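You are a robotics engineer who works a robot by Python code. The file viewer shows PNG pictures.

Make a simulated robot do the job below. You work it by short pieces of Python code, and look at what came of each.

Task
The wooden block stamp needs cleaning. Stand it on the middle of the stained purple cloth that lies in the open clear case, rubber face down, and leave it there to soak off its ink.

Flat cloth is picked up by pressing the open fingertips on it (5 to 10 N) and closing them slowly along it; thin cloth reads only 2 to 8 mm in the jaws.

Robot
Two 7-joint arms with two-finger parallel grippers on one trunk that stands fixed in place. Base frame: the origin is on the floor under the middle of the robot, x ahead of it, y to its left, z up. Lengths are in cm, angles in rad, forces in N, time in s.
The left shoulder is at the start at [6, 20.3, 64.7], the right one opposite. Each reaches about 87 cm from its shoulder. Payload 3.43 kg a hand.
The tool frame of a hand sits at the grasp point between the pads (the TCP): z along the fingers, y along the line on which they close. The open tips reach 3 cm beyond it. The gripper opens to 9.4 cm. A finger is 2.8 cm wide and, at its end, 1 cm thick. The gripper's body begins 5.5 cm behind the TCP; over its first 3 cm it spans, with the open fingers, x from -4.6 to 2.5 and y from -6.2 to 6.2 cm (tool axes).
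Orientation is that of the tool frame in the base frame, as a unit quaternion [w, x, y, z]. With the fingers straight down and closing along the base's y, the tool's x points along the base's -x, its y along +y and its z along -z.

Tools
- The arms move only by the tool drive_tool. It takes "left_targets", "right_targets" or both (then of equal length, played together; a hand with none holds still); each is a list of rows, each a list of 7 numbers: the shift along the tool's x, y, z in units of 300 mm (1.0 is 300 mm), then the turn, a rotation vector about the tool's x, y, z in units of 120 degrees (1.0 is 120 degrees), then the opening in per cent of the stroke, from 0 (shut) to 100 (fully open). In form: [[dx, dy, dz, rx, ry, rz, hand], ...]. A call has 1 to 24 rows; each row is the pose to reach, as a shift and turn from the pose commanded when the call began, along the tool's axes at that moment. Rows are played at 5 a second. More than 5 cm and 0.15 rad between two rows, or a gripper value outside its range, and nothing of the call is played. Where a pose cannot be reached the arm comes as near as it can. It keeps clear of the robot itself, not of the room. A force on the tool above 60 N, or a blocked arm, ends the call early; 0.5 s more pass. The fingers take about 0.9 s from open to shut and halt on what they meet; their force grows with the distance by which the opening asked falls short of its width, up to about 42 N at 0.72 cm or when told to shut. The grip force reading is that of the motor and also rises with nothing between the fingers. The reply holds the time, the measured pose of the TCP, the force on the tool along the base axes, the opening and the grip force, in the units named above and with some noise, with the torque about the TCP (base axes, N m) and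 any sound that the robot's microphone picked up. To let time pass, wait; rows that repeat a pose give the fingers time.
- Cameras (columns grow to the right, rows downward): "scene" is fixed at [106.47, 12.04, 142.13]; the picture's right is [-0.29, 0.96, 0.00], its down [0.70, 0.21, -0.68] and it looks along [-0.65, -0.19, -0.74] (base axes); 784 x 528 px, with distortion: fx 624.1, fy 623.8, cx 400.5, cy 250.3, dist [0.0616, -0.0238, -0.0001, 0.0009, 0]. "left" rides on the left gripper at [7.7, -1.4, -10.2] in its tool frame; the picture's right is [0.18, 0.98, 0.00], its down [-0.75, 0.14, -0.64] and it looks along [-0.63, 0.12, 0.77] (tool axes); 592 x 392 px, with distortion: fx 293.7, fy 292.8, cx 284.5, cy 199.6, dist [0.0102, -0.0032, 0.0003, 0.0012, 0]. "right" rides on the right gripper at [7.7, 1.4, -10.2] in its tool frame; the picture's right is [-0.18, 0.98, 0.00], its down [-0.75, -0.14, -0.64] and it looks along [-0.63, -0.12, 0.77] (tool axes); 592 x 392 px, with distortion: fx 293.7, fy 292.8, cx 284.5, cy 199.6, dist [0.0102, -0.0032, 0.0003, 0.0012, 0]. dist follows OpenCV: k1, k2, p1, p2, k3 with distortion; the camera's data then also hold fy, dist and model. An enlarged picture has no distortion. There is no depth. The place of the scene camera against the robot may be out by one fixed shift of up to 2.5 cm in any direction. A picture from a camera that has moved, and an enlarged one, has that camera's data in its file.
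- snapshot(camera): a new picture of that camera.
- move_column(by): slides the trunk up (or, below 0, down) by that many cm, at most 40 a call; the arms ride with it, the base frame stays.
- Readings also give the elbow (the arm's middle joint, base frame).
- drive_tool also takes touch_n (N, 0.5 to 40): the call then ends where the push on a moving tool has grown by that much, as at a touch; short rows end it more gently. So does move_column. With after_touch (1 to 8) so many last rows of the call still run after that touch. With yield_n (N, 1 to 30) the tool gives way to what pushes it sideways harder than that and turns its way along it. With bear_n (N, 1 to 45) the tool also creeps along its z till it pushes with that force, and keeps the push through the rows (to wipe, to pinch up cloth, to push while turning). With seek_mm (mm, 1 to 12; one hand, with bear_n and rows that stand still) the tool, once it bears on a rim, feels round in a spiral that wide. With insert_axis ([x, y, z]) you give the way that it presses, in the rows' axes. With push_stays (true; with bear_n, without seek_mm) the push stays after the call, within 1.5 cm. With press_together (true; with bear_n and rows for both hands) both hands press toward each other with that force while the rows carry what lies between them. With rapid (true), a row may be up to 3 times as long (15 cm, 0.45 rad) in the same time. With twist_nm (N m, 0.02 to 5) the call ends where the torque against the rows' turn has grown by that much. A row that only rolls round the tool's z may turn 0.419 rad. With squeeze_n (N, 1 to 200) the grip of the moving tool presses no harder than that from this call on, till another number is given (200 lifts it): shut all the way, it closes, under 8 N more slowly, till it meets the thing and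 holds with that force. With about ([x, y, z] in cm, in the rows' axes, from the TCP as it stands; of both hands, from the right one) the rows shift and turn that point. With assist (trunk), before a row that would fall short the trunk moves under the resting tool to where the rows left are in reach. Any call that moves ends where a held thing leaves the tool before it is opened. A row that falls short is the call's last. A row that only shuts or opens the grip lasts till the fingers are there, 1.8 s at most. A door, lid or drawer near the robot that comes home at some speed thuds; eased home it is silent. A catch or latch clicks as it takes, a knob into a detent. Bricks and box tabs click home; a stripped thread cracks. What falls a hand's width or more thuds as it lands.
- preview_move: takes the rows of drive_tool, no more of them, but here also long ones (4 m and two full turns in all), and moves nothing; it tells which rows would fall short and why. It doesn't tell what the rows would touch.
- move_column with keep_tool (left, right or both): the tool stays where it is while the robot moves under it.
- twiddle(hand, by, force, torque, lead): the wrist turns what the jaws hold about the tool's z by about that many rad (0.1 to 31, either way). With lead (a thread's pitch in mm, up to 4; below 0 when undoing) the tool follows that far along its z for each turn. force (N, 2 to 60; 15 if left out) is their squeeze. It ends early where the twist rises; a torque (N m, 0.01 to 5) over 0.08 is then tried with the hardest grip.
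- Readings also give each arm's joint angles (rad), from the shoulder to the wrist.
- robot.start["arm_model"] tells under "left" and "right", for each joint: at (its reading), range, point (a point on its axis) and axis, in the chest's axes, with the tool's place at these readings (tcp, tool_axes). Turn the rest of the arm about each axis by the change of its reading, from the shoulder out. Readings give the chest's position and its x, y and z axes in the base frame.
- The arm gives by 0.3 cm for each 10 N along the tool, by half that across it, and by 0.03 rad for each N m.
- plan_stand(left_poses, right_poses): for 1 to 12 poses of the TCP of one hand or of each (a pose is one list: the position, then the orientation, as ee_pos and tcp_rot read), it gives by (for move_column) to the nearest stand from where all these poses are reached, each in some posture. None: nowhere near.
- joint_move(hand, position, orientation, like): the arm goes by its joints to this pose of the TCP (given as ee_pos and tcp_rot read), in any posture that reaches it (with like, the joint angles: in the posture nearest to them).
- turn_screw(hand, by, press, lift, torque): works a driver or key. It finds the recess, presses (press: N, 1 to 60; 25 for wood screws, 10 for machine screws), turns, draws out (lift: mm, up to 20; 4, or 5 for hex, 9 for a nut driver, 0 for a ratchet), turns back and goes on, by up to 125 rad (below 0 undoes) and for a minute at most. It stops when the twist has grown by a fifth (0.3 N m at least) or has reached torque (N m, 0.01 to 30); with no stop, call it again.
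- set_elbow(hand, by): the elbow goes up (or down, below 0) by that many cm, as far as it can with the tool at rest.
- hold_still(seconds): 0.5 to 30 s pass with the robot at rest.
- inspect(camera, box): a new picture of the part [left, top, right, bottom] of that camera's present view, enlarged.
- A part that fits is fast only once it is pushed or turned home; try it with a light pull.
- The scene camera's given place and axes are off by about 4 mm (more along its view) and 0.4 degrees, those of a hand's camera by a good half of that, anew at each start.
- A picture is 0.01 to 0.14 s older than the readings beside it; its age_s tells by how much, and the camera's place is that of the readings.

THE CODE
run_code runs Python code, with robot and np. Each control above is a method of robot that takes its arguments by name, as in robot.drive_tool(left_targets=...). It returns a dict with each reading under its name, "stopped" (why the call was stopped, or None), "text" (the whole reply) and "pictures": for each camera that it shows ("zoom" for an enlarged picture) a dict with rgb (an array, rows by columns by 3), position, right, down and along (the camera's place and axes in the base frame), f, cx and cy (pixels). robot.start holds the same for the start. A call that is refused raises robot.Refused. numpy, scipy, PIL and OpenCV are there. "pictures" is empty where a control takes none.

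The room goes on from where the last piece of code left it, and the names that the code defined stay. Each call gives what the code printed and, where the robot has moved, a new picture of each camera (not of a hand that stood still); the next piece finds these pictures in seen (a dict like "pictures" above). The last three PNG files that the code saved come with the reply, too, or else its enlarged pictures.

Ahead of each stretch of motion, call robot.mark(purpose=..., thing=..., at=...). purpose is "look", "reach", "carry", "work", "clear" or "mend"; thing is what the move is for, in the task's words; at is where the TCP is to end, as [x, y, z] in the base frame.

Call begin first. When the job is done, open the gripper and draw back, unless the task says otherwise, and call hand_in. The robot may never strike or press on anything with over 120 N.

Request:
begin()

```text
The code runs in /workdir/runs/start0.
time: 0.0
left_ee_pos: [30.2, 7.86, 93.36]
left_tcp_rot: [0.0, 0.0, 1.0, 0.001]
left_contact_force: [-0.3, -0.7, 0.7]
left_moment: [-0.02, 0.02, 0.01]
left_gripper_width: 9.41
left_finger_force: 0.1
left_joint angles: [-0.841, 0.084, 0.03, 1.342, -0.246, 1.977, 0.803]
left_elbow: [10.34, 27.26, 98.15]
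right_ee_pos: [31.98, -20.92, 93.34]
right_tcp_rot: [0.0, 0.001, 1.0, 0.0]
right_contact_force: [-0.5, 0.2, -1.2]
right_moment: [0.0, 0.02, -0.03]
right_gripper_width: 9.39
right_finger_force: 0.1
right_joint angles: [-0.274, -0.08, 0.258, 1.377, -0.309, 2.005, 0.422]
right_elbow: [6.59, -31.27, 97.52]
trunk travel left (down, up): [-20.2, 4.8]
chest position: [0.07, -0.03, 64.5]
chest axes: [[1.0, -0.0002, -0.0013], [0.0002, 1.0, 0.0003], [0.0013, -0.0003, 1.0]]
at 0 s; pictures: scene, right, left
```

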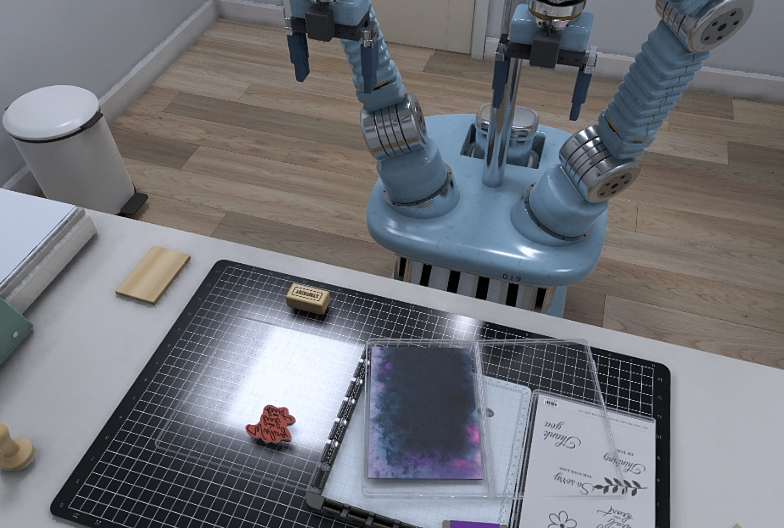

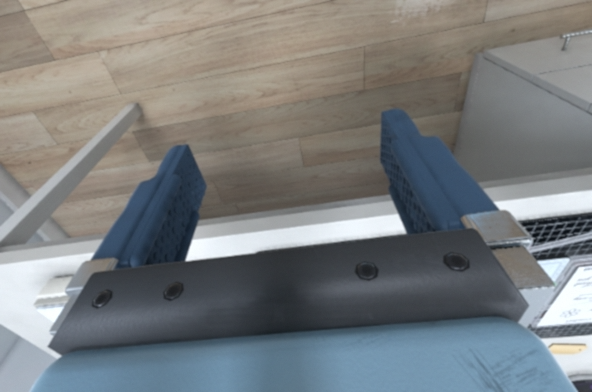

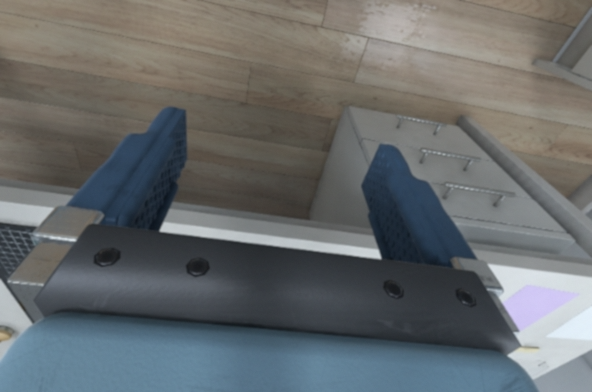

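```python
from PIL import Image
print(robot.start.keys())
print(robot.start['arm_model'])
for k,p in robot.start['pictures'].items():
    print(k,{a:b for a,b in p.items() if a!='rgb'})
r=robot.inspect(camera='scene',box=[268,265,348,330])
zs=r['pictures']['zoom']; print({a:b for a,b in zs.items() if a!='rgb'}, zs['rgb'].shape)
r=robot.inspect(camera='scene',box=[330,310,630,528])
zc=r['pictures']['zoom']
r=robot.inspect(camera='scene',box=[0,220,400,528])
za=r['pictures']['zoom']
```

```text
dict_keys(['stopped', 'text', 'time', 'left_ee_pos', 'left_tcp_rot', 'left_contact_force', 'left_moment', 'left_gripper_width', 'left_finger_force', 'left_joint angles', 'left_elbow', 'right_ee_pos', 'right_tcp_rot', 'right_contact_force', 'right_moment', 'right_gripper_width', 'right_finger_force', 'right_joint angles', 'right_elbow', 'trunk travel left (down, up)', 'chest position', 'chest axes', 'pictures', 'arm_model'])
{'left': {'at': [-0.84195, 0.0836, 0.02967, 1.34216, -0.24592, 1.97676, 0.8032], 'range': [[-2.25147, 2.25147], [-1.46608, 2.05949], [-2.56563, 2.56563], [0.03491, 2.56563], [-2.86234, 2.86234], [-2.00713, 2.00713], [-3.00197, 3.00197]], 'point': [[5.94, 14.75, -15.1], [5.92, 20.3, 0.11], [6.48, 23.22, 9.97], [10.12, 27.31, 33.64], [16.24, 22.23, 40.91], [29.96, 7.98, 49.45], [29.97, 7.98, 42.45]], 'axis': [[-0.0012, 0.3432, 0.9393], [0.7462, 0.6256, -0.2276], [-0.0544, -0.2835, -0.9575], [0.7656, 0.6038, -0.2223], [-0.6367, 0.6614, -0.3964], [0.7201, 0.6939, 0.0012], [-0.002, 0.0003, 1.0]], 'slides': [False, False, False, False, False, False, False], 'tcp': [30.0, 7.98, 28.95], 'tool_axes': [[-1.0, 0.0006, -0.002], [0.0006, 1.0, -0.0003], [0.002, -0.0003, -1.0]]}, 'right': {'at': [-0.27437, -0.07994, 0.25918, 1.37637, -0.30927, 2.00556, 0.42307], 'range': [[-2.25147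, 2.25147], [-1.46608, 2.05949], [-2.56563, 2.56563], [0.03491, 2.56563], [-2.86234, 2.86234], [-2.00713, 2.00713], [-3.00197, 3.00197]], 'point': [[5.94, -14.71, -15.09], [5.92, -20.26, 0.12], [5.11, -23.99, 9.69], [6.37, -31.03, 32.91], [13.86, -28.87, 40.34], [31.67, -20.86, 49.44], [31.68, -20.86, 42.44]], 'axis': [[0.0012, 0.3426, -0.9395], [-0.2713, 0.9044, 0.3294], [-0.078, -0.3618, 0.929], [-0.508, 0.8162, 0.2752], [0.8266, 0.3721, 0.4224], [-0.4102, 0.912, -0.0007], [0.0015, 0.0, -1.0]], 'slides': [False, False, False, False, False, False, False], 'tcp': [31.7, -20.86, 28.94], 'tool_axes': [[-1.0, 0.0004, -0.0015], [0.0004, 1.0, -0.0001], [0.0015, 0.0, -1.0]]}}
scene {'position': array([106.47,  12.04, 142.13]), 'right': array([-0.288 ,  0.9576,  0.    ]), 'down': array([ 0.705 ,  0.212 , -0.6767]), 'along': array([-0.6481, -0.1949, -0.7362]), 'f': 624.1, 'cx': 400.5, 'cy': 250.3, 'fy': 623.8, 'dist': array([ 0.0616, -0.0238, -0.0001,  0.0009,  0.    ]), 'model': 'radial', 'age_s': 0.041}
right {'position': array([ 24.25, -19.46, 103.66]), 'right': array([0.184 , 0.9829, 0.0014]), 'down': array([ 0.7537, -0.142 ,  0.6417]), 'along': array([ 0.6309, -0.117 , -0.767 ]), 'f': 293.7, 'cx': 284.5, 'cy': 199.6, 'fy': 292.8, 'dist': array([ 0.0102, -0.0032,  0.0003,  0.0012,  0.    ]), 'model': 'radial', 'age_s': 0.041}
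left {'position': array([ 22.51,   6.28, 103.71]), 'right': array([-0.1834,  0.9831, -0.0018]), 'down': array([0.7541, 0.1418, 0.6413]), 'along': array([ 0.6307,  0.1163, -0.7673]), 'f': 293.7, 'cx': 284.5, 'cy': 199.6, 'fy': 292.8, 'dist': array([ 0.0102, -0.0032,  0.0003,  0.0012,  0.    ]), 'model': 'radial', 'age_s': 0.047}
{'position': array([106.47,  12.04, 142.13]), 'right': array([-0.288 ,  0.9576,  0.    ]), 'down': array([ 0.705 ,  0.212 , -0.6767]), 'along': array([-0.6481, -0.1949, -0.7362]), 'f': 5064.6, 'cx': 1141.1, 'cy': -119.5, 'age_s': 0.041} (527, 784, 3)
at 0 s; pictures: 002_zoom.png, 003_zoom.png, 004_zoom.png
```

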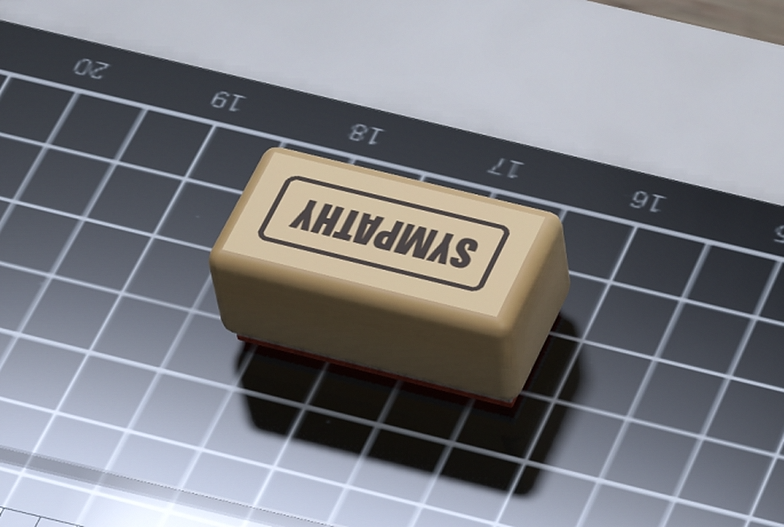

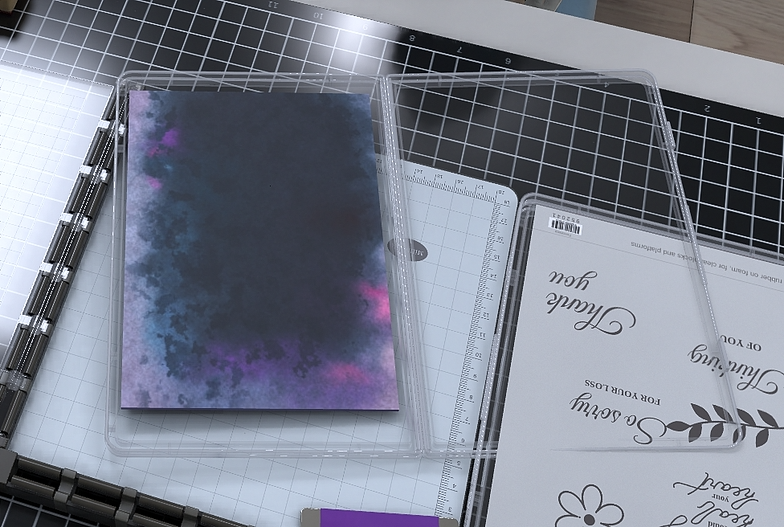

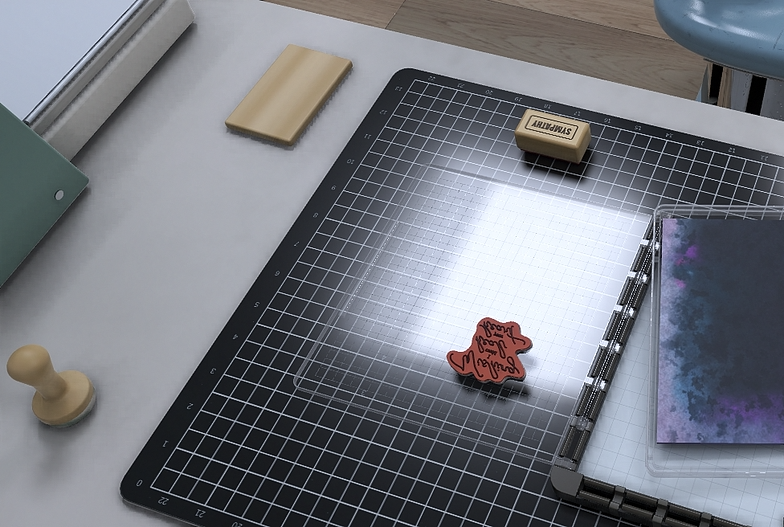

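```python
import cv2
def ray(p,u,v):
    fx=p['f']; fy=p.get('fy',fx)
    if 'dist' in p:
        K=np.array([[fx,0,p['cx']],[0,fy,p['cy']],[0,0,1]])
        x,y=cv2.undistortPoints(np.array([[[u,v]]],float),K,np.array(p['dist'],float))[0,0]
    else:
        x=(u-p['cx'])/fx; y=(v-p['cy'])/fy
    d=np.array(p['along'])+x*np.array(p['right'])+y*np.array(p['down'])
    return np.array(p['position'],float), d/np.linalg.norm(d)
def hit(p,u,v,z):
    o,d=ray(p,u,v); return o+d*(z-o[2])/d[2]
def proj(p,X):
    d=np.array(X,float)-p['position']
    x=d@p['right']/(d@p['along']); y=d@p['down']/(d@p['along'])
    if 'dist' in p:
        k1,k2,p1,p2,k3=p['dist']; r2=x*x+y*y; s=1+k1*r2+k2*r2*r2+k3*r2**3
        x,y=x*s+2*p1*x*y+p2*(r2+2*x*x), y*s+p1*(r2+2*y*y)+2*p2*x*y
    return np.array([p['f']*x+p['cx'],p.get('fy',p['f'])*y+p['cy']])
np.set_printoptions(precision=2,suppress=True)
for z in (70,72,74,76,78):
    a=hit(zs,78,93,z); b=hit(zs,637,226,z)
    print(z,a,b,np.linalg.norm(a-b)/4, hit(za,417,79,z), hit(za,152,488,z))
r=robot.inspect(camera='scene',box=[100,230,210,315]); z1=r['pictures']['zoom']
r=robot.inspect(camera='right',box=[440,160,592,392]); z2=r['pictures']['zoom']
r=robot.inspect(camera='left',box=[0,160,150,392]); z3=r['pictures']['zoom']
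```

```text
70 [ 53.82 -24.47  70.  ] [ 53.8  -13.38  70.  ] 2.771766248394626 [ 53.64 -31.28  70.  ] [ 91.23 -31.34  70.  ]
72 [ 55.28 -23.46  72.  ] [ 55.26 -12.68  72.  ] 2.69491150700007 [ 55.1  -30.08  72.  ] [ 91.65 -30.13  72.  ]
74 [ 56.74 -22.45  74.  ] [ 56.72 -11.97  74.  ] 2.618056765605515 [ 56.57 -28.88  74.  ] [ 92.08 -28.93  74.  ]
76 [ 58.2  -21.43  76.  ] [ 58.18 -11.27  76.  ] 2.5412020242109583 [ 58.03 -27.68  76.  ] [ 92.5  -27.73  76.  ]
78 [ 59.66 -20.42  78.  ] [ 59.64 -10.56  78.  ] 2.464347282816405 [ 59.5  -26.48  78.  ] [ 92.92 -26.53  78.  ]
at 0 s; pictures: 005_zoom.png, 006_zoom.png, 007_zoom.png
```

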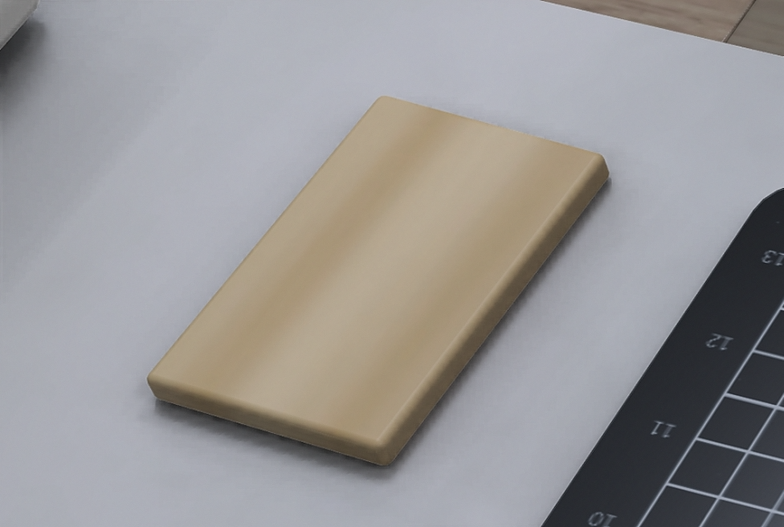

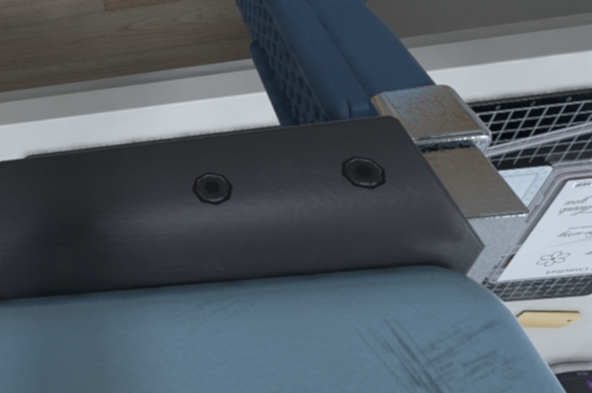

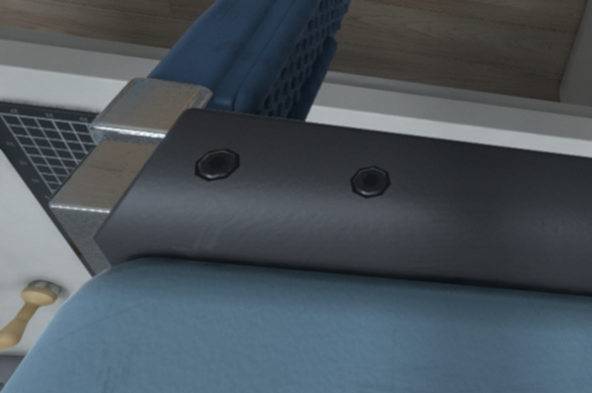

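```python
def tri(*obs):
    A=np.zeros((3,3));b=np.zeros(3);R=[]
    for p,u,v in obs:
        o,d=ray(p,u,v);M=np.eye(3)-np.outer(d,d);A+=M;b+=M@o;R.append((o,M))
    X=np.linalg.solve(A,b)
    return X,[round(float(np.linalg.norm(M@(X-o))),2) for o,M in R]
print('flower',tri((z2,553,258),(zc,588,520)))
print('barcode',tri((z2,583,185),(zc,565,227)))
print('round',tri((z3,40,294),(za,62,395)))
for z in (75,76,77):
    print('z',z)
    print(' rubber',hit(zs,238,339,z),hit(zs,514,408,z))
    for h in (2.0,2.4,2.8):
        print(' top',h,[hit(zs,u,v,z+h) for u,v in [(277,153),(547,216),(498,317),(223,250)]])
    print(' cloth',[hit(zc,u,v,z+1.5) for u,v in [(130,91),(371,94),(398,409),(121,407)]])
r=robot.inspect(camera='scene',box=[345,440,475,528]); z4=r['pictures']['zoom']
r=robot.inspect(camera='scene',box=[350,320,500,420]); z5=r['pictures']['zoom']
r=robot.inspect(camera='scene',box=[260,0,620,200]); z6=r['pictures']['zoom']
```

```text
flower (array([80.5 , 20.64, 77.  ]), [0.34, 0.34])
barcode (array([67.39, 17.92, 77.13]), [0.36, 0.36])
round (array([ 88.96, -37.37,  76.17]), [0.41, 0.41])
z 75
 rubber [ 61.61 -17.13  75.  ] [ 61.61 -12.21  75.  ]
 top 2.0 [array([ 59.18, -17.2 ,  77.  ]), array([ 59.14, -12.41,  77.  ]), array([ 61.32, -12.41,  77.  ]), array([ 61.33, -17.23,  77.  ])]
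 top 2.4 [array([ 59.47, -17.02,  77.4 ]), array([ 59.43, -12.26,  77.4 ]), array([ 61.6 , -12.26,  77.4 ]), array([ 61.61, -17.05,  77.4 ])]
 top 2.8 [array([ 59.76, -16.84,  77.8 ]), array([ 59.72, -12.11,  77.8 ]), array([ 61.88, -12.11,  77.8 ]), array([ 61.88, -16.87,  77.8 ])]
 cloth [array([65.42, -4.05, 76.5 ]), array([62.04,  7.79, 76.5 ]), array([77.75, 12.46, 76.5 ]), array([81.16,  0.81, 76.5 ])]
z 76
 rubber [ 62.28 -16.69  76.  ] [ 62.28 -11.85  76.  ]
 top 2.0 [array([ 59.9 , -16.75,  78.  ]), array([ 59.86, -12.03,  78.  ]), array([ 62.01, -12.03,  78.  ]), array([ 62.02, -16.78,  78.  ])]
 top 2.4 [array([ 60.19, -16.57,  78.4 ]), array([ 60.15, -11.88,  78.4 ]), array([ 62.29, -11.88,  78.4 ]), array([ 62.3, -16.6,  78.4])]
 top 2.8 [array([ 60.48, -16.39,  78.8 ]), array([ 60.44, -11.73,  78.8 ]), array([ 62.57, -11.73,  78.8 ]), array([ 62.58, -16.42,  78.8 ])]
 cloth [array([66.04, -3.81, 77.5 ]), array([62.72,  7.86, 77.5 ]), array([78.19, 12.45, 77.5 ]), array([81.55,  0.98, 77.5 ])]
z 77
 rubber [ 62.95 -16.26  77.  ] [ 62.95 -11.49  77.  ]
 top 2.0 [array([ 60.63, -16.3 ,  79.  ]), array([ 60.59, -11.66,  79.  ]), array([ 62.71, -11.66,  79.  ]), array([ 62.72, -16.33,  79.  ])]
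 top 2.4 [array([ 60.92, -16.12,  79.4 ]), array([ 60.88, -11.51,  79.4 ]), array([ 62.99, -11.51,  79.4 ]), array([ 62.99, -16.15,  79.4 ])]
 top 2.8 [array([ 61.21, -15.94,  79.8 ]), array([ 61.17, -11.36,  79.8 ]), array([ 63.26, -11.36,  79.8 ]), array([ 63.27, -15.97,  79.8 ])]
 cloth [array([66.67, -3.56, 78.5 ]), array([63.4 ,  7.92, 78.5 ]), array([78.63, 12.44, 78.5 ]), array([81.94,  1.15, 78.5 ])]
at 0 s; pictures: 008_zoom.png, 009_zoom.png, 010_zoom.png
```

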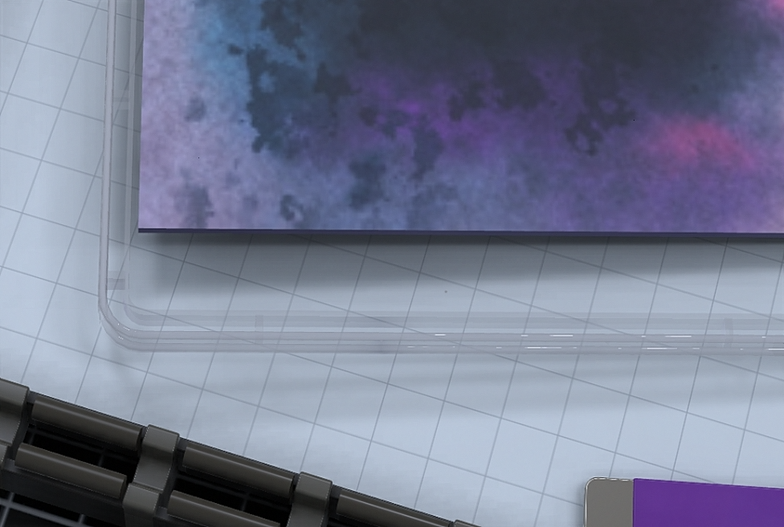

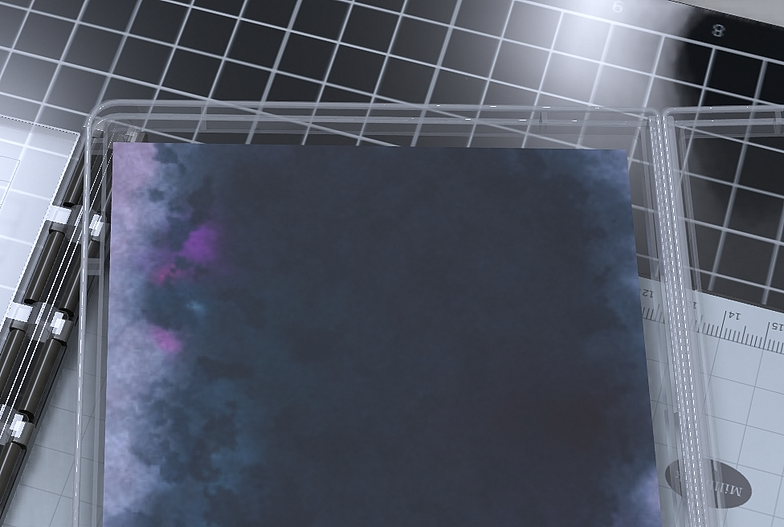

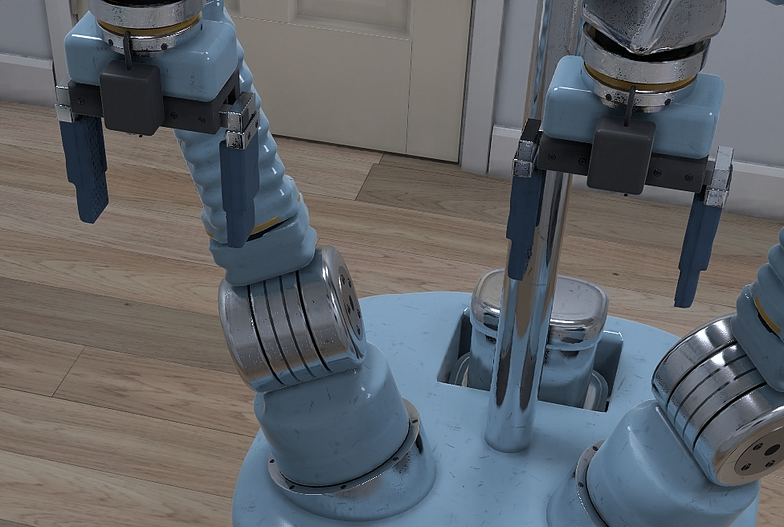

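```python
from scipy.spatial.transform import Rotation as Rot
def Rq(q): return Rot.from_quat([q[1],q[2],q[3],q[0]])
def qR(R): x,y,z,w=R.as_quat(); return [w,x,y,z]
S=robot.start
im=z6['rgb'].copy()
for h in ('left','right'):
    P=np.array(S[h+'_ee_pos']);R=Rq(S[h+'_tcp_rot'])
    for s in (-1,1):
        for x in (-0.8,0.8):
            for y in (4.7,5.7):
                uv=proj(z6,P+R.apply([x,s*y,3.0])); cv2.circle(im,tuple(int(round(a)) for a in uv),2,(255,0,0),-1)
        print(h,s,proj(z6,P+R.apply([0,s*5.2,3.0])))
Image.fromarray(im).save('cal.png')
def ori(yaw,tilt):
    # yaw about base z, tilt: fingers lean toward forward (+x after yaw)
    return Rot.from_euler('z',yaw,degrees=True)*Rot.from_euler('y',-tilt,degrees=True)*Rq([0,0,1,0])
for yaw in (0,90,-90):
  for tilt in (0,15,30):
    for y2 in (0,16):
        r=robot.plan_stand(right_poses=[[61.3,-14.2,80]+qR(ori(yaw,tilt)),[61.3,-14.2,87]+qR(ori(yaw,tilt)),[72,4.4,87]+qR(ori(yaw+y2,tilt)),[72,4.4,81]+qR(ori(yaw+y2,tilt))])
        print(yaw,tilt,y2,r['text'])
```

```text
left -1 [505.67 272.87]
left 1 [666.27 299.76]
right -1 [ 87.05 217.31]
right 1 [230.43 242.09]
0 0 0 by: None
0 0 16 by: None
0 15 0 by: None
0 15 16 by: None
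0 30 0 by: None
0 30 16 by: None
90 0 0 by: None
90 0 16 by: None
90 15 0 by: None
90 15 16 by: None
90 30 0 by: None
90 30 16 by: None
-90 0 0 by: None
-90 0 16 by: None
-90 15 0 by: None
-90 15 16 by: None
-90 30 0 by: None
-90 30 16 by: None
at 0 s; pictures: scene, cal.png
```

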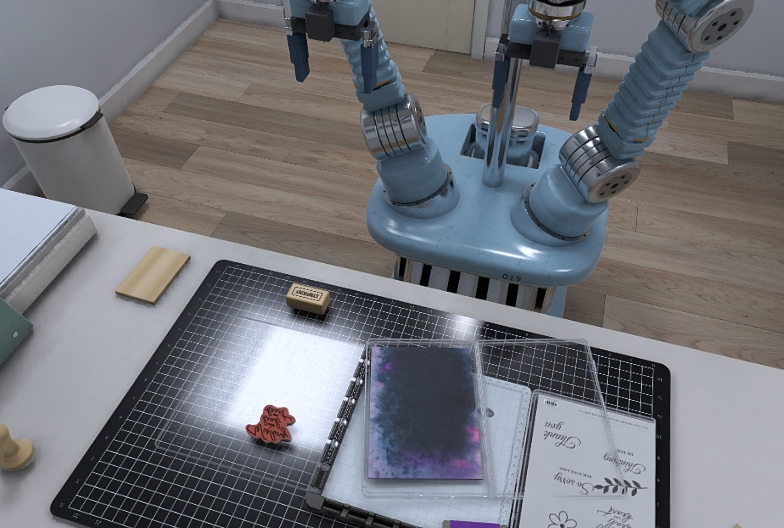

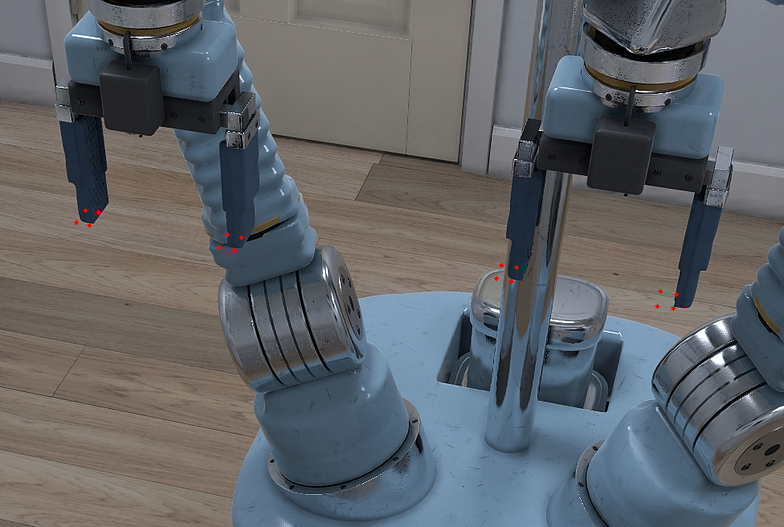

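```python
r=robot.inspect(camera='scene',box=[275,10,395,100]); z7=r['pictures']['zoom']
r=robot.inspect(camera='scene',box=[480,40,600,130]); z8=r['pictures']['zoom']
from scipy.optimize import least_squares
obs=[('right',-1,86,222),('right',1,235,247),('left',-1,516,279),('left',1,683,307)]
def sh(p,d):
    q=dict(p); q['position']=np.array(p['position'])+d; return q
def res(d):
    o=[]
    for h,s,u,v in obs:
        P=np.array(S[h+'_ee_pos']);R=Rq(S[h+'_tcp_rot'])
        o+=list(proj(sh(z6,d),P+R.apply([-0.7,s*5.2,3.0]))-[u,v])
    return o
f=least_squares(res,[0,0,0]); d0=f.x; print(d0,f.fun)
print('flower',tri((z2,553,258),(sh(zc,d0),588,520)))
print('barcode',tri((z2,583,185),(sh(zc,d0),565,227)))
print('round',tri((z3,40,294),(sh(za,d0),62,395)))
for tilt in (25,30,35,40,45):
    r=robot.plan_stand(right_poses=[[58.8,-15,77.5]+qR(ori(0,tilt)),[58.8,-15,84]+qR(ori(0,tilt)),[69.5,3.2,84]+qR(ori(16,tilt)),[69.5,3.2,79]+qR(ori(16,tilt))])
    print(tilt,r['text'])
```

```text
[-1.47 -1.03 -1.16] [ 0.57 -0.28 -1.11  0.29  1.01  0.08 -0.46 -0.1 ]
flower (array([79.52, 19.63, 77.45]), [0.06, 0.06])
barcode (array([66.68, 16.97, 77.54]), [0.08, 0.08])
round (array([ 88.01, -36.92,  76.67]), [0.2, 0.2])
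25 by: None
30 by: None
35 by: None
40 by: None
45 by: 0.0
at 0 s; pictures: scene, 030_zoom.png, 031_zoom.png
```

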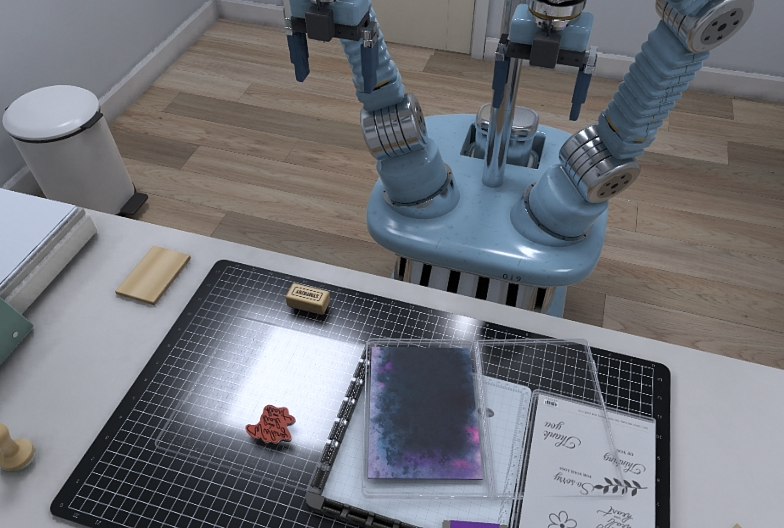

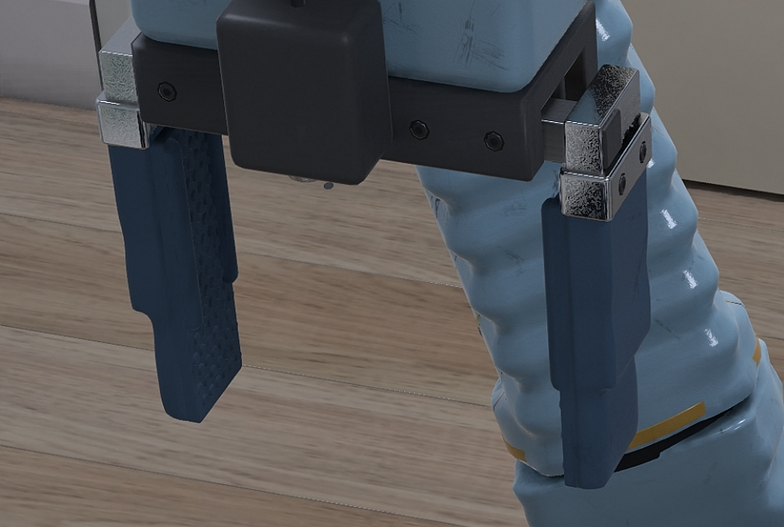

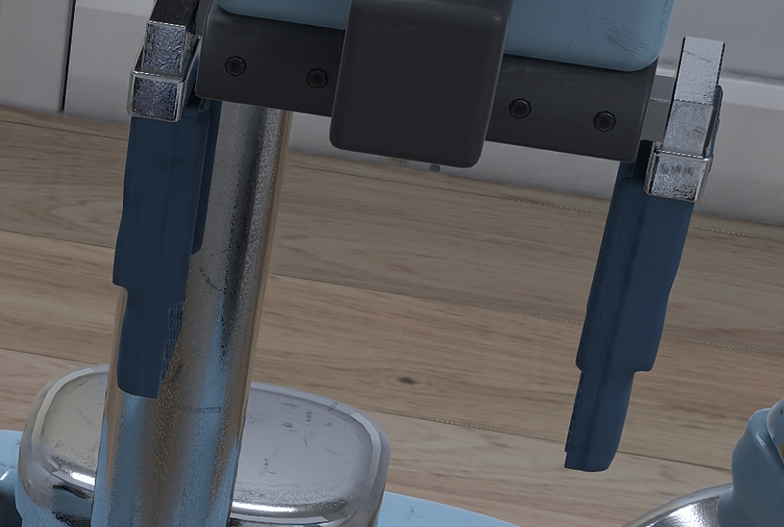

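```python
obs=[(z7,'right',-1,-1,201,421),(z7,'right',-1,1,242,366),(z7,'right',1,-1,566,486),(z8,'left',-1,-1,157,398),(z8,'left',1,-1,565,467)]
def res(x):
    o=[];d=x[:3]
    for p,h,s,sx,u,v in obs:
        P=np.array(S[h+'_ee_pos']);R=Rq(S[h+'_tcp_rot'])
        o+=list(proj(sh(p,d),P+R.apply([sx*x[3],s*4.7,3.0]))-[u,v])
    return o
f=least_squares(res,[0,0,0,1]); d0=f.x[:3]; print(f.x,f.fun)
print('flower',tri((z2,553,258),(sh(zc,d0),588,520)))
print('barcode',tri((z2,583,185),(sh(zc,d0),565,227)))
print('round',tri((z3,40,294),(sh(za,d0),62,395)))
sc=sh(S['pictures']['scene'],d0)
for z in (74,75,76,77):
    print(z,'edge scene',hit(sc,100,212,z),hit(sc,700,349,z),'right',hit(S['pictures']['right'],300,217,z),hit(S['pictures']['right'],50,257,z),'mat scene',hit(sc,300,278,z), 'mat right',hit(z2,540,94,z),'mat left',hit(z3,50,106,z))
for hand in ('right','left'):
  for tilt in (30,35,38,40,42,45):
    for y2 in ((16,22) if hand=='right' else (0,-14)):
        r=robot.plan_stand(**{hand+'_poses':[[59,-15,78.5]+qR(ori(0,tilt)),[70,3.2,83]+qR(ori(y2,tilt)),[70,3.2,80]+qR(ori(y2,tilt))]})
        print(hand,tilt,y2,r['text'])
```

```text
[-0.69 -0.98 -1.01  1.31] [ 1.08  1.06  0.86  0.64 -4.16 -1.48  4.61  0.71 -2.33 -0.85]
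flower (array([80.05, 19.86, 77.18]), [0.07, 0.07])
barcode (array([67.11, 17.18, 77.27]), [0.05, 0.05])
round (array([ 88.65, -37.28,  76.37]), [0.27, 0.27])
74 edge scene [ 52.31 -53.01  74.  ] [52.01 34.25 74.  ] right [ 52.14 -22.45  74.  ] [ 53.38 -62.25  74.  ] mat scene [ 55.8  -18.68  74.  ] mat right [58.48 12.79 74.  ] mat left [ 58.3  -26.77  74.  ]
75 edge scene [ 53.1  -52.05  75.  ] [52.81 33.91 75.  ] right [ 51.2  -22.35  75.  ] [ 52.4  -60.81  75.  ] mat scene [ 56.54 -18.24  75.  ] mat right [57.33 11.71 75.  ] mat left [ 57.09 -25.66  75.  ]
76 edge scene [ 53.9 -51.1  76. ] [53.61 33.56 76.  ] right [ 50.26 -22.25  76.  ] [ 51.42 -59.36  76.  ] mat scene [ 57.29 -17.8   76.  ] mat right [56.17 10.62 76.  ] mat left [ 55.89 -24.54  76.  ]
77 edge scene [ 54.7  -50.14  77.  ] [54.41 33.22 77.  ] right [ 49.32 -22.15  77.  ] [ 50.43 -57.92  77.  ] mat scene [ 58.03 -17.35  77.  ] mat right [55.02  9.53 77.  ] mat left [ 54.69 -23.43  77.  ]
right 30 16 by: None
right 30 22 by: None
right 35 16 by: None
right 35 22 by: None
right 38 16 by: None
right 38 22 by: None
right 40 16 by: None
right 40 22 by: None
right 42 16 by: None
right 42 22 by: None
right 45 16 by: 0.0
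right 45 22 by: 0.0
left 30 0 by: None
left 30 -14 by: None
left 35 0 by: None
left 35 -14 by: None
left 38 0 by: None
left 38 -14 by: None
left 40 0 by: None
left 40 -14 by: 0.0
left 42 0 by: 0.0
left 42 -14 by: 0.0
left 45 0 by: 0.0
left 45 -14 by: 0.0
at 0 s; pictures: scene
```

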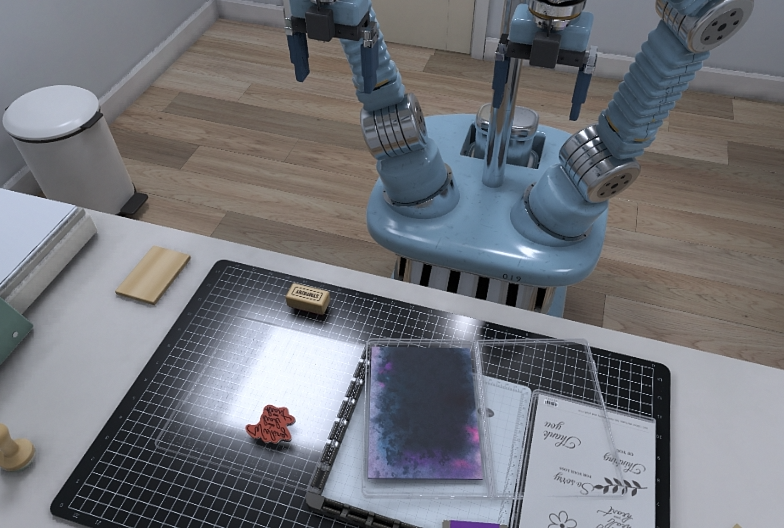

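```python
from scipy.spatial.transform import Slerp
cmdP=np.array(S['right_ee_pos'],float); cmdR=Rq(S['right_tcp_rot'])
def rows(poses):
    out=[]
    for P,R,g in poses:
        out.append([float(a) for a in list(cmdR.inv().apply(np.array(P)-cmdP)/30)+list((cmdR.inv()*R).as_rotvec()/np.radians(120))+[g]])
    return out
for T in (42,45,47):
    way=[([56,-15.1,84],ori(0,T),100),([59.6,-15.1,78.9],ori(0,T),100),([60,-14.5,83.5],ori(0,T),50),([65,-6,84.5],ori(8,T),50),([70.4,3.1,83],ori(16,T),50),([70.4,3.1,80],ori(16,T),50),([71.2,3.4,82],ori(16,T),50)]
    print(T,robot.preview_move(right_targets=rows(way))['text'])
```

```text
42 every row is in reach
45 every row is in reach
47 every row is in reach
at 0 s; pictures: scene
```

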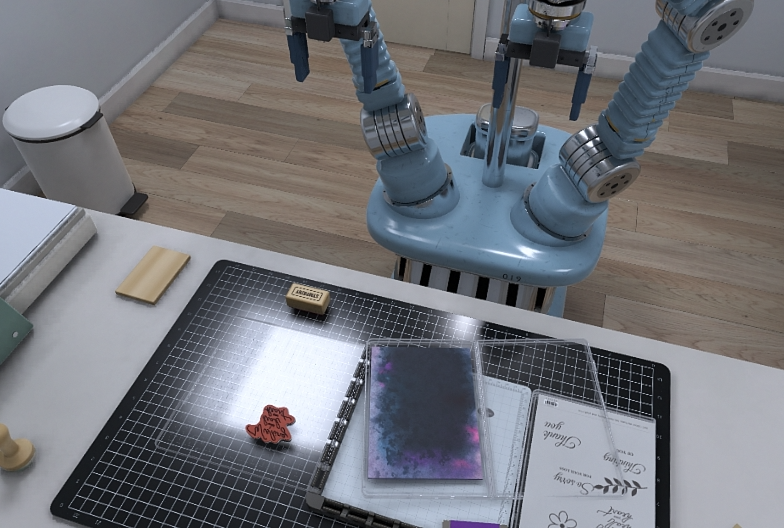

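```python
TILT=45
def ease(n): 
    t=np.arange(1,n+1)/n; return t*t*(3-2*t)
def bez(C,s):
    C=[np.array(c,float) for c in C]
    while len(C)>1: C=[(1-s)*a+s*b for a,b in zip(C[:-1],C[1:])]
    return C[0]
def path(ctrl,R1,g0,g1,n):
    sl=Slerp([0,1],Rot.concatenate([cmdR,R1]))
    return [(bez([cmdP]+ctrl,s),sl(min(s,1)),g0+(g1-g0)*s) for s in ease(n)]
def play(poses,**kw):
    global cmdP,cmdR,last
    last=robot.drive_tool(right_targets=rows(poses),**kw)
    if last['stopped']:
        cmdP=np.array(last['right_ee_pos'],float); cmdR=Rq(last['right_tcp_rot'])
    else:
        cmdP=np.array(poses[-1][0],float); cmdR=poses[-1][1]
    print(last['text']); return last
pre=[56.0,-15.1,83.5]
robot.mark(purpose='reach',thing='wooden block stamp',at=[59.6,-15.1,78.9])
r=play(path([[47,-16,92],pre],ori(0,TILT),100,100,13))
```

```text
time: 3.9
left_ee_pos: [30.17, 7.91, 93.33]
left_tcp_rot: [-0.001, 0.0, 1.0, 0.001]
left_contact_force: [0.8, 0.2, 0.6]
left_moment: [0.0, 0.01, 0.02]
left_gripper_width: 9.41
left_finger_force: 0.1
left_joint angles: [-0.843, 0.082, 0.03, 1.344, -0.246, 1.977, 0.805]
left_elbow: [10.25, 27.4, 98.3]
right_ee_pos: [55.86, -14.94, 83.65]
right_tcp_rot: [0.381, -0.002, 0.925, 0.004]
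right_contact_force: [0.6, -0.3, 0.1]
right_moment: [0.01, 0.0, 0.01]
right_gripper_width: 9.39
right_finger_force: 0.0
right_joint angles: [-0.244, 0.106, 0.209, 1.702, -0.808, 0.84, 0.702]
right_elbow: [12.8, -29.35, 97.51]
right joints allow a turn about the tool's z of: [2.269, -3.665]
trunk travel left (down, up): [-20.2, 4.8]
chest position: [0.1, -0.02, 64.5]
chest axes: [[1.0, 0.0, -0.0017], [0.0, 1.0, 0.0002], [0.0017, -0.0002, 1.0]]
at 4 s; pictures: scene, right
```

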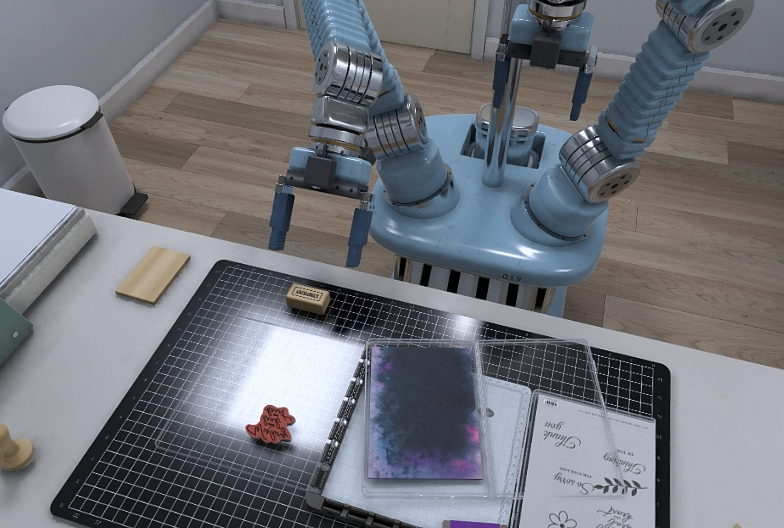

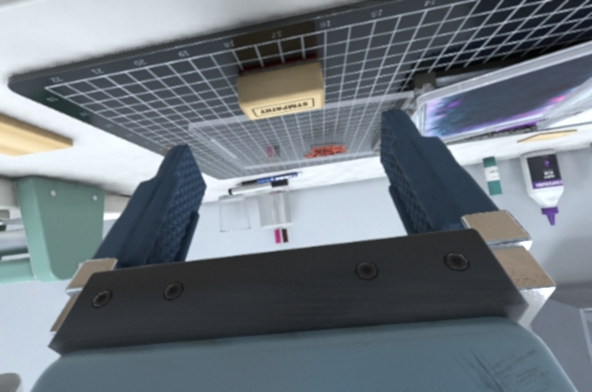

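```python
h0=seen['right']
h1=robot.inspect(camera='right',box=[190,15,370,135])['pictures']['zoom']
h2=robot.inspect(camera='right',box=[400,25,592,153])['pictures']['zoom']
z9=robot.inspect(camera='scene',box=[240,170,400,280])['pictures']['zoom']
for n,p in (('h1',h1),('h2',h2)):
    Image.fromarray(p['rgb']).resize((p['rgb'].shape[1]*2,p['rgb'].shape[0]*2),Image.LANCZOS).save(n+'.png')
Image.fromarray(z9['rgb']).save('z9.png')
print(h1['position'])
```

```text
[ 43.22 -13.59  85.62]
at 4 s; pictures: h1.png, h2.png, z9.png
```

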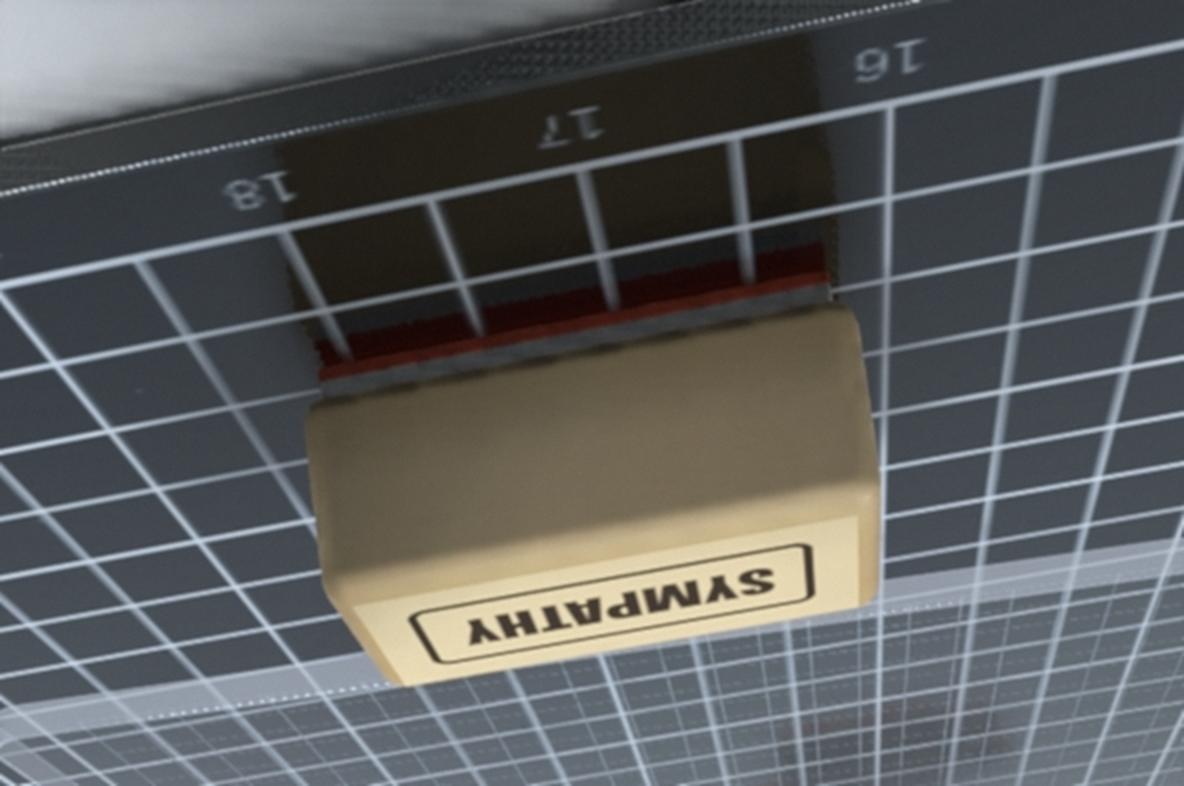

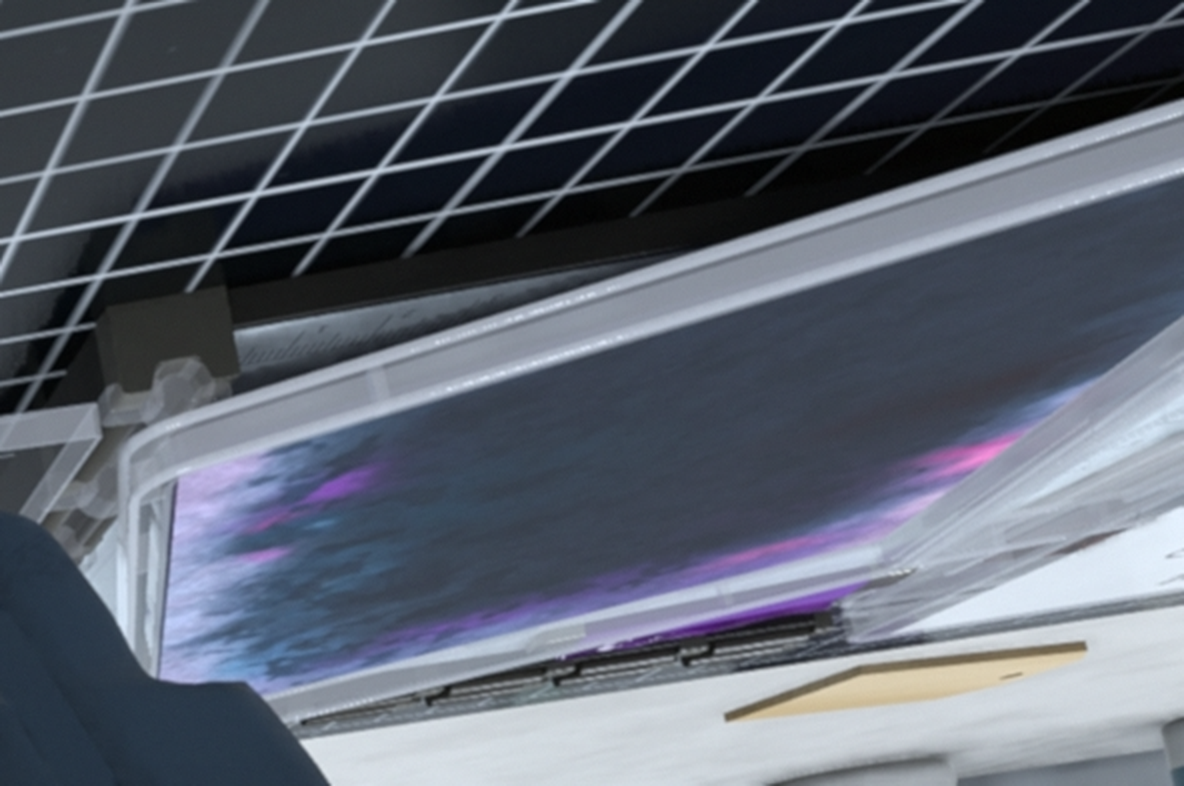

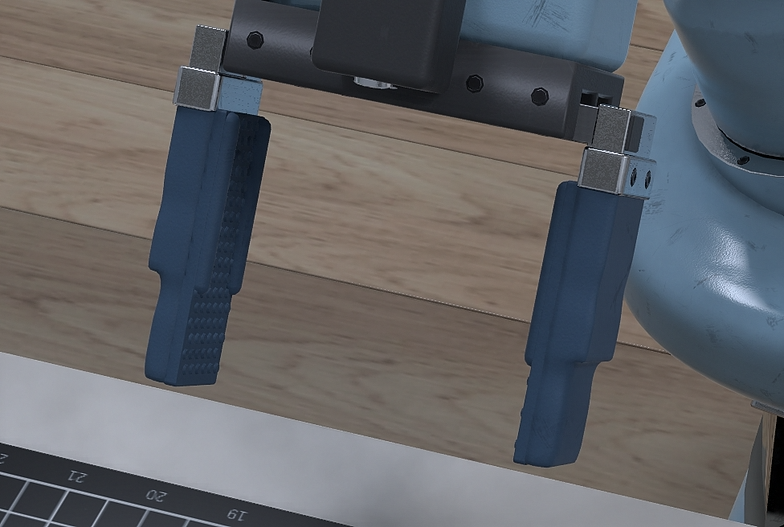

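```python
pairs={'g16':((h1,890/2,104/2),(zs,637,226)),'g19':((h1,2/2,287/2),(zs,215,125)),
'lab1':((h1,353/2,605/2),(zs,279,153)),'lab2':((h1,857/2,516/2),(zs,546,216)),'lab3':((h1,860/2,603/2),(zs,498,317)),'lab4':((h1,404/2,684/2),(zs,223,250)),
'purple':((h2,343/2,485/2),(z5,203,243)),'cyan':((h2,320/2,523/2),(z5,196,307)),'pink':((h2,267/2,555/2),(z5,166,340)),'pink2':((h2,975/2,455/2),(zc,376,298)),'pink3':((h2,765/2,552/2),(zc,345,372))}
for k,(a,b) in pairs.items():
    print(k,tri(a,(sh(b[0],d0),b[1],b[2])))
for z in (75,75.3,75.6):
    a=hit(h1,890/2,104/2,z);b=hit(h1,1,287/2,z);print(z,a,b,np.linalg.norm(a-b)/3,'rubber',hit(h1,322/2,368/2,z),hit(h1,826/2,273/2,z))
P=np.array(last['right_ee_pos']);R=Rq(last['right_tcp_rot'])
for s in (-1,1):
    for sx in (-1,1): print(s,sx,proj(sh(z9,d0),P+R.apply([sx*1.3,s*4.7,3])),proj(h0,P+R.apply([sx*1.3,s*4.7,3])))
```

```text
g16 (array([ 57.97, -11.98,  75.66]), [0.03, 0.03])
g19 (array([ 57.98, -19.52,  75.63]), [0.06, 0.06])
lab1 (array([ 59.96, -17.24,  78.04]), [0.0, 0.0])
lab2 (array([ 59.97, -12.6 ,  78.08]), [0.02, 0.02])
lab3 (array([ 62.05, -12.59,  78.04]), [0.03, 0.03])
lab4 (array([ 62.05, -17.28,  78.03]), [0.02, 0.02])
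purple (array([67.88, -1.77, 77.42]), [0.02, 0.02])
cyan (array([69.48, -1.41, 77.38]), [0.03, 0.03])
pink (array([70.47, -1.77, 77.41]), [0.05, 0.05])
pink2 (array([72.91,  9.56, 76.96]), [0.1, 0.1])
pink3 (array([76.71,  8.98, 76.95]), [0.07, 0.07])
75 [ 58.93 -11.84  75.  ] [ 58.88 -19.83  75.  ] 2.6612326550205636 rubber [ 61.16 -17.51  75.  ] [ 61.27 -12.44  75.  ]
75.3 [ 58.48 -11.89  75.3 ] [ 58.44 -19.65  75.3 ] 2.586056591319418 rubber [ 60.66 -17.4   75.3 ] [ 60.76 -12.48  75.3 ]
75.6 [ 58.04 -11.94  75.6 ] [ 58.   -19.48  75.6 ] 2.510880527618272 rubber [ 60.15 -17.29  75.6 ] [ 60.25 -12.51  75.6 ]
-1 -1 [179.53 392.1 ] [207.04 182.04]
-1 1 [217.34 389.59] [189.05 141.56]
1 -1 [512.62 465.82] [377.77 155.84]
1 1 [540.74 460.92] [378.74 108.8 ]
at 4 s; pictures: none, as the robot has not moved
```

```python
robot.mark(purpose='reach',thing='wooden block stamp',at=[59.9,-14.9,79.1])
r=play(path([[59.0,-15.08,81.3],[60.0,-15.08,78.98]],ori(0,TILT),100,80,6))
g1=robot.inspect(camera='scene',box=[255,245,365,330])['pictures']['zoom']
g2=robot.inspect(camera='right',box=[160,70,430,250])['pictures']['zoom']
```

```text
time: 5.7
left_ee_pos: [30.12, 8.06, 93.42]
left_tcp_rot: [0.0, 0.0, 1.0, 0.001]
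left_contact_force: [0.6, -0.4, -0.8]
left_moment: [0.04, 0.04, 0.0]
left_gripper_width: 9.41
left_finger_force: 0.0
left_joint angles: [-0.841, 0.082, 0.03, 1.347, -0.244, 1.974, 0.803]
left_elbow: [10.15, 27.45, 98.07]
right_ee_pos: [59.5, -14.9, 80.74]
right_tcp_rot: [0.398, -0.008, 0.917, -0.018]
right_contact_force: [-0.7, -0.9, 31.4]
right_moment: [-1.32, -0.37, -0.04]
right_gripper_width: 7.42
right_finger_force: 1.7
right_joint angles: [-0.246, 0.206, 0.166, 1.695, -0.942, 0.745, 0.784]
right_elbow: [16.13, -28.81, 96.54]
right joints allow a turn about the tool's z of: [2.269, -3.84]
trunk travel left (down, up): [-20.2, 4.8]
chest position: [-0.05, 0.13, 64.58]
chest axes: [[1.0, 0.0, 0.0007], [0.0, 1.0, -0.0006], [-0.0007, 0.0006, 1.0]]
at 6 s; pictures: scene, right, 073_zoom.png, 074_zoom.png
```

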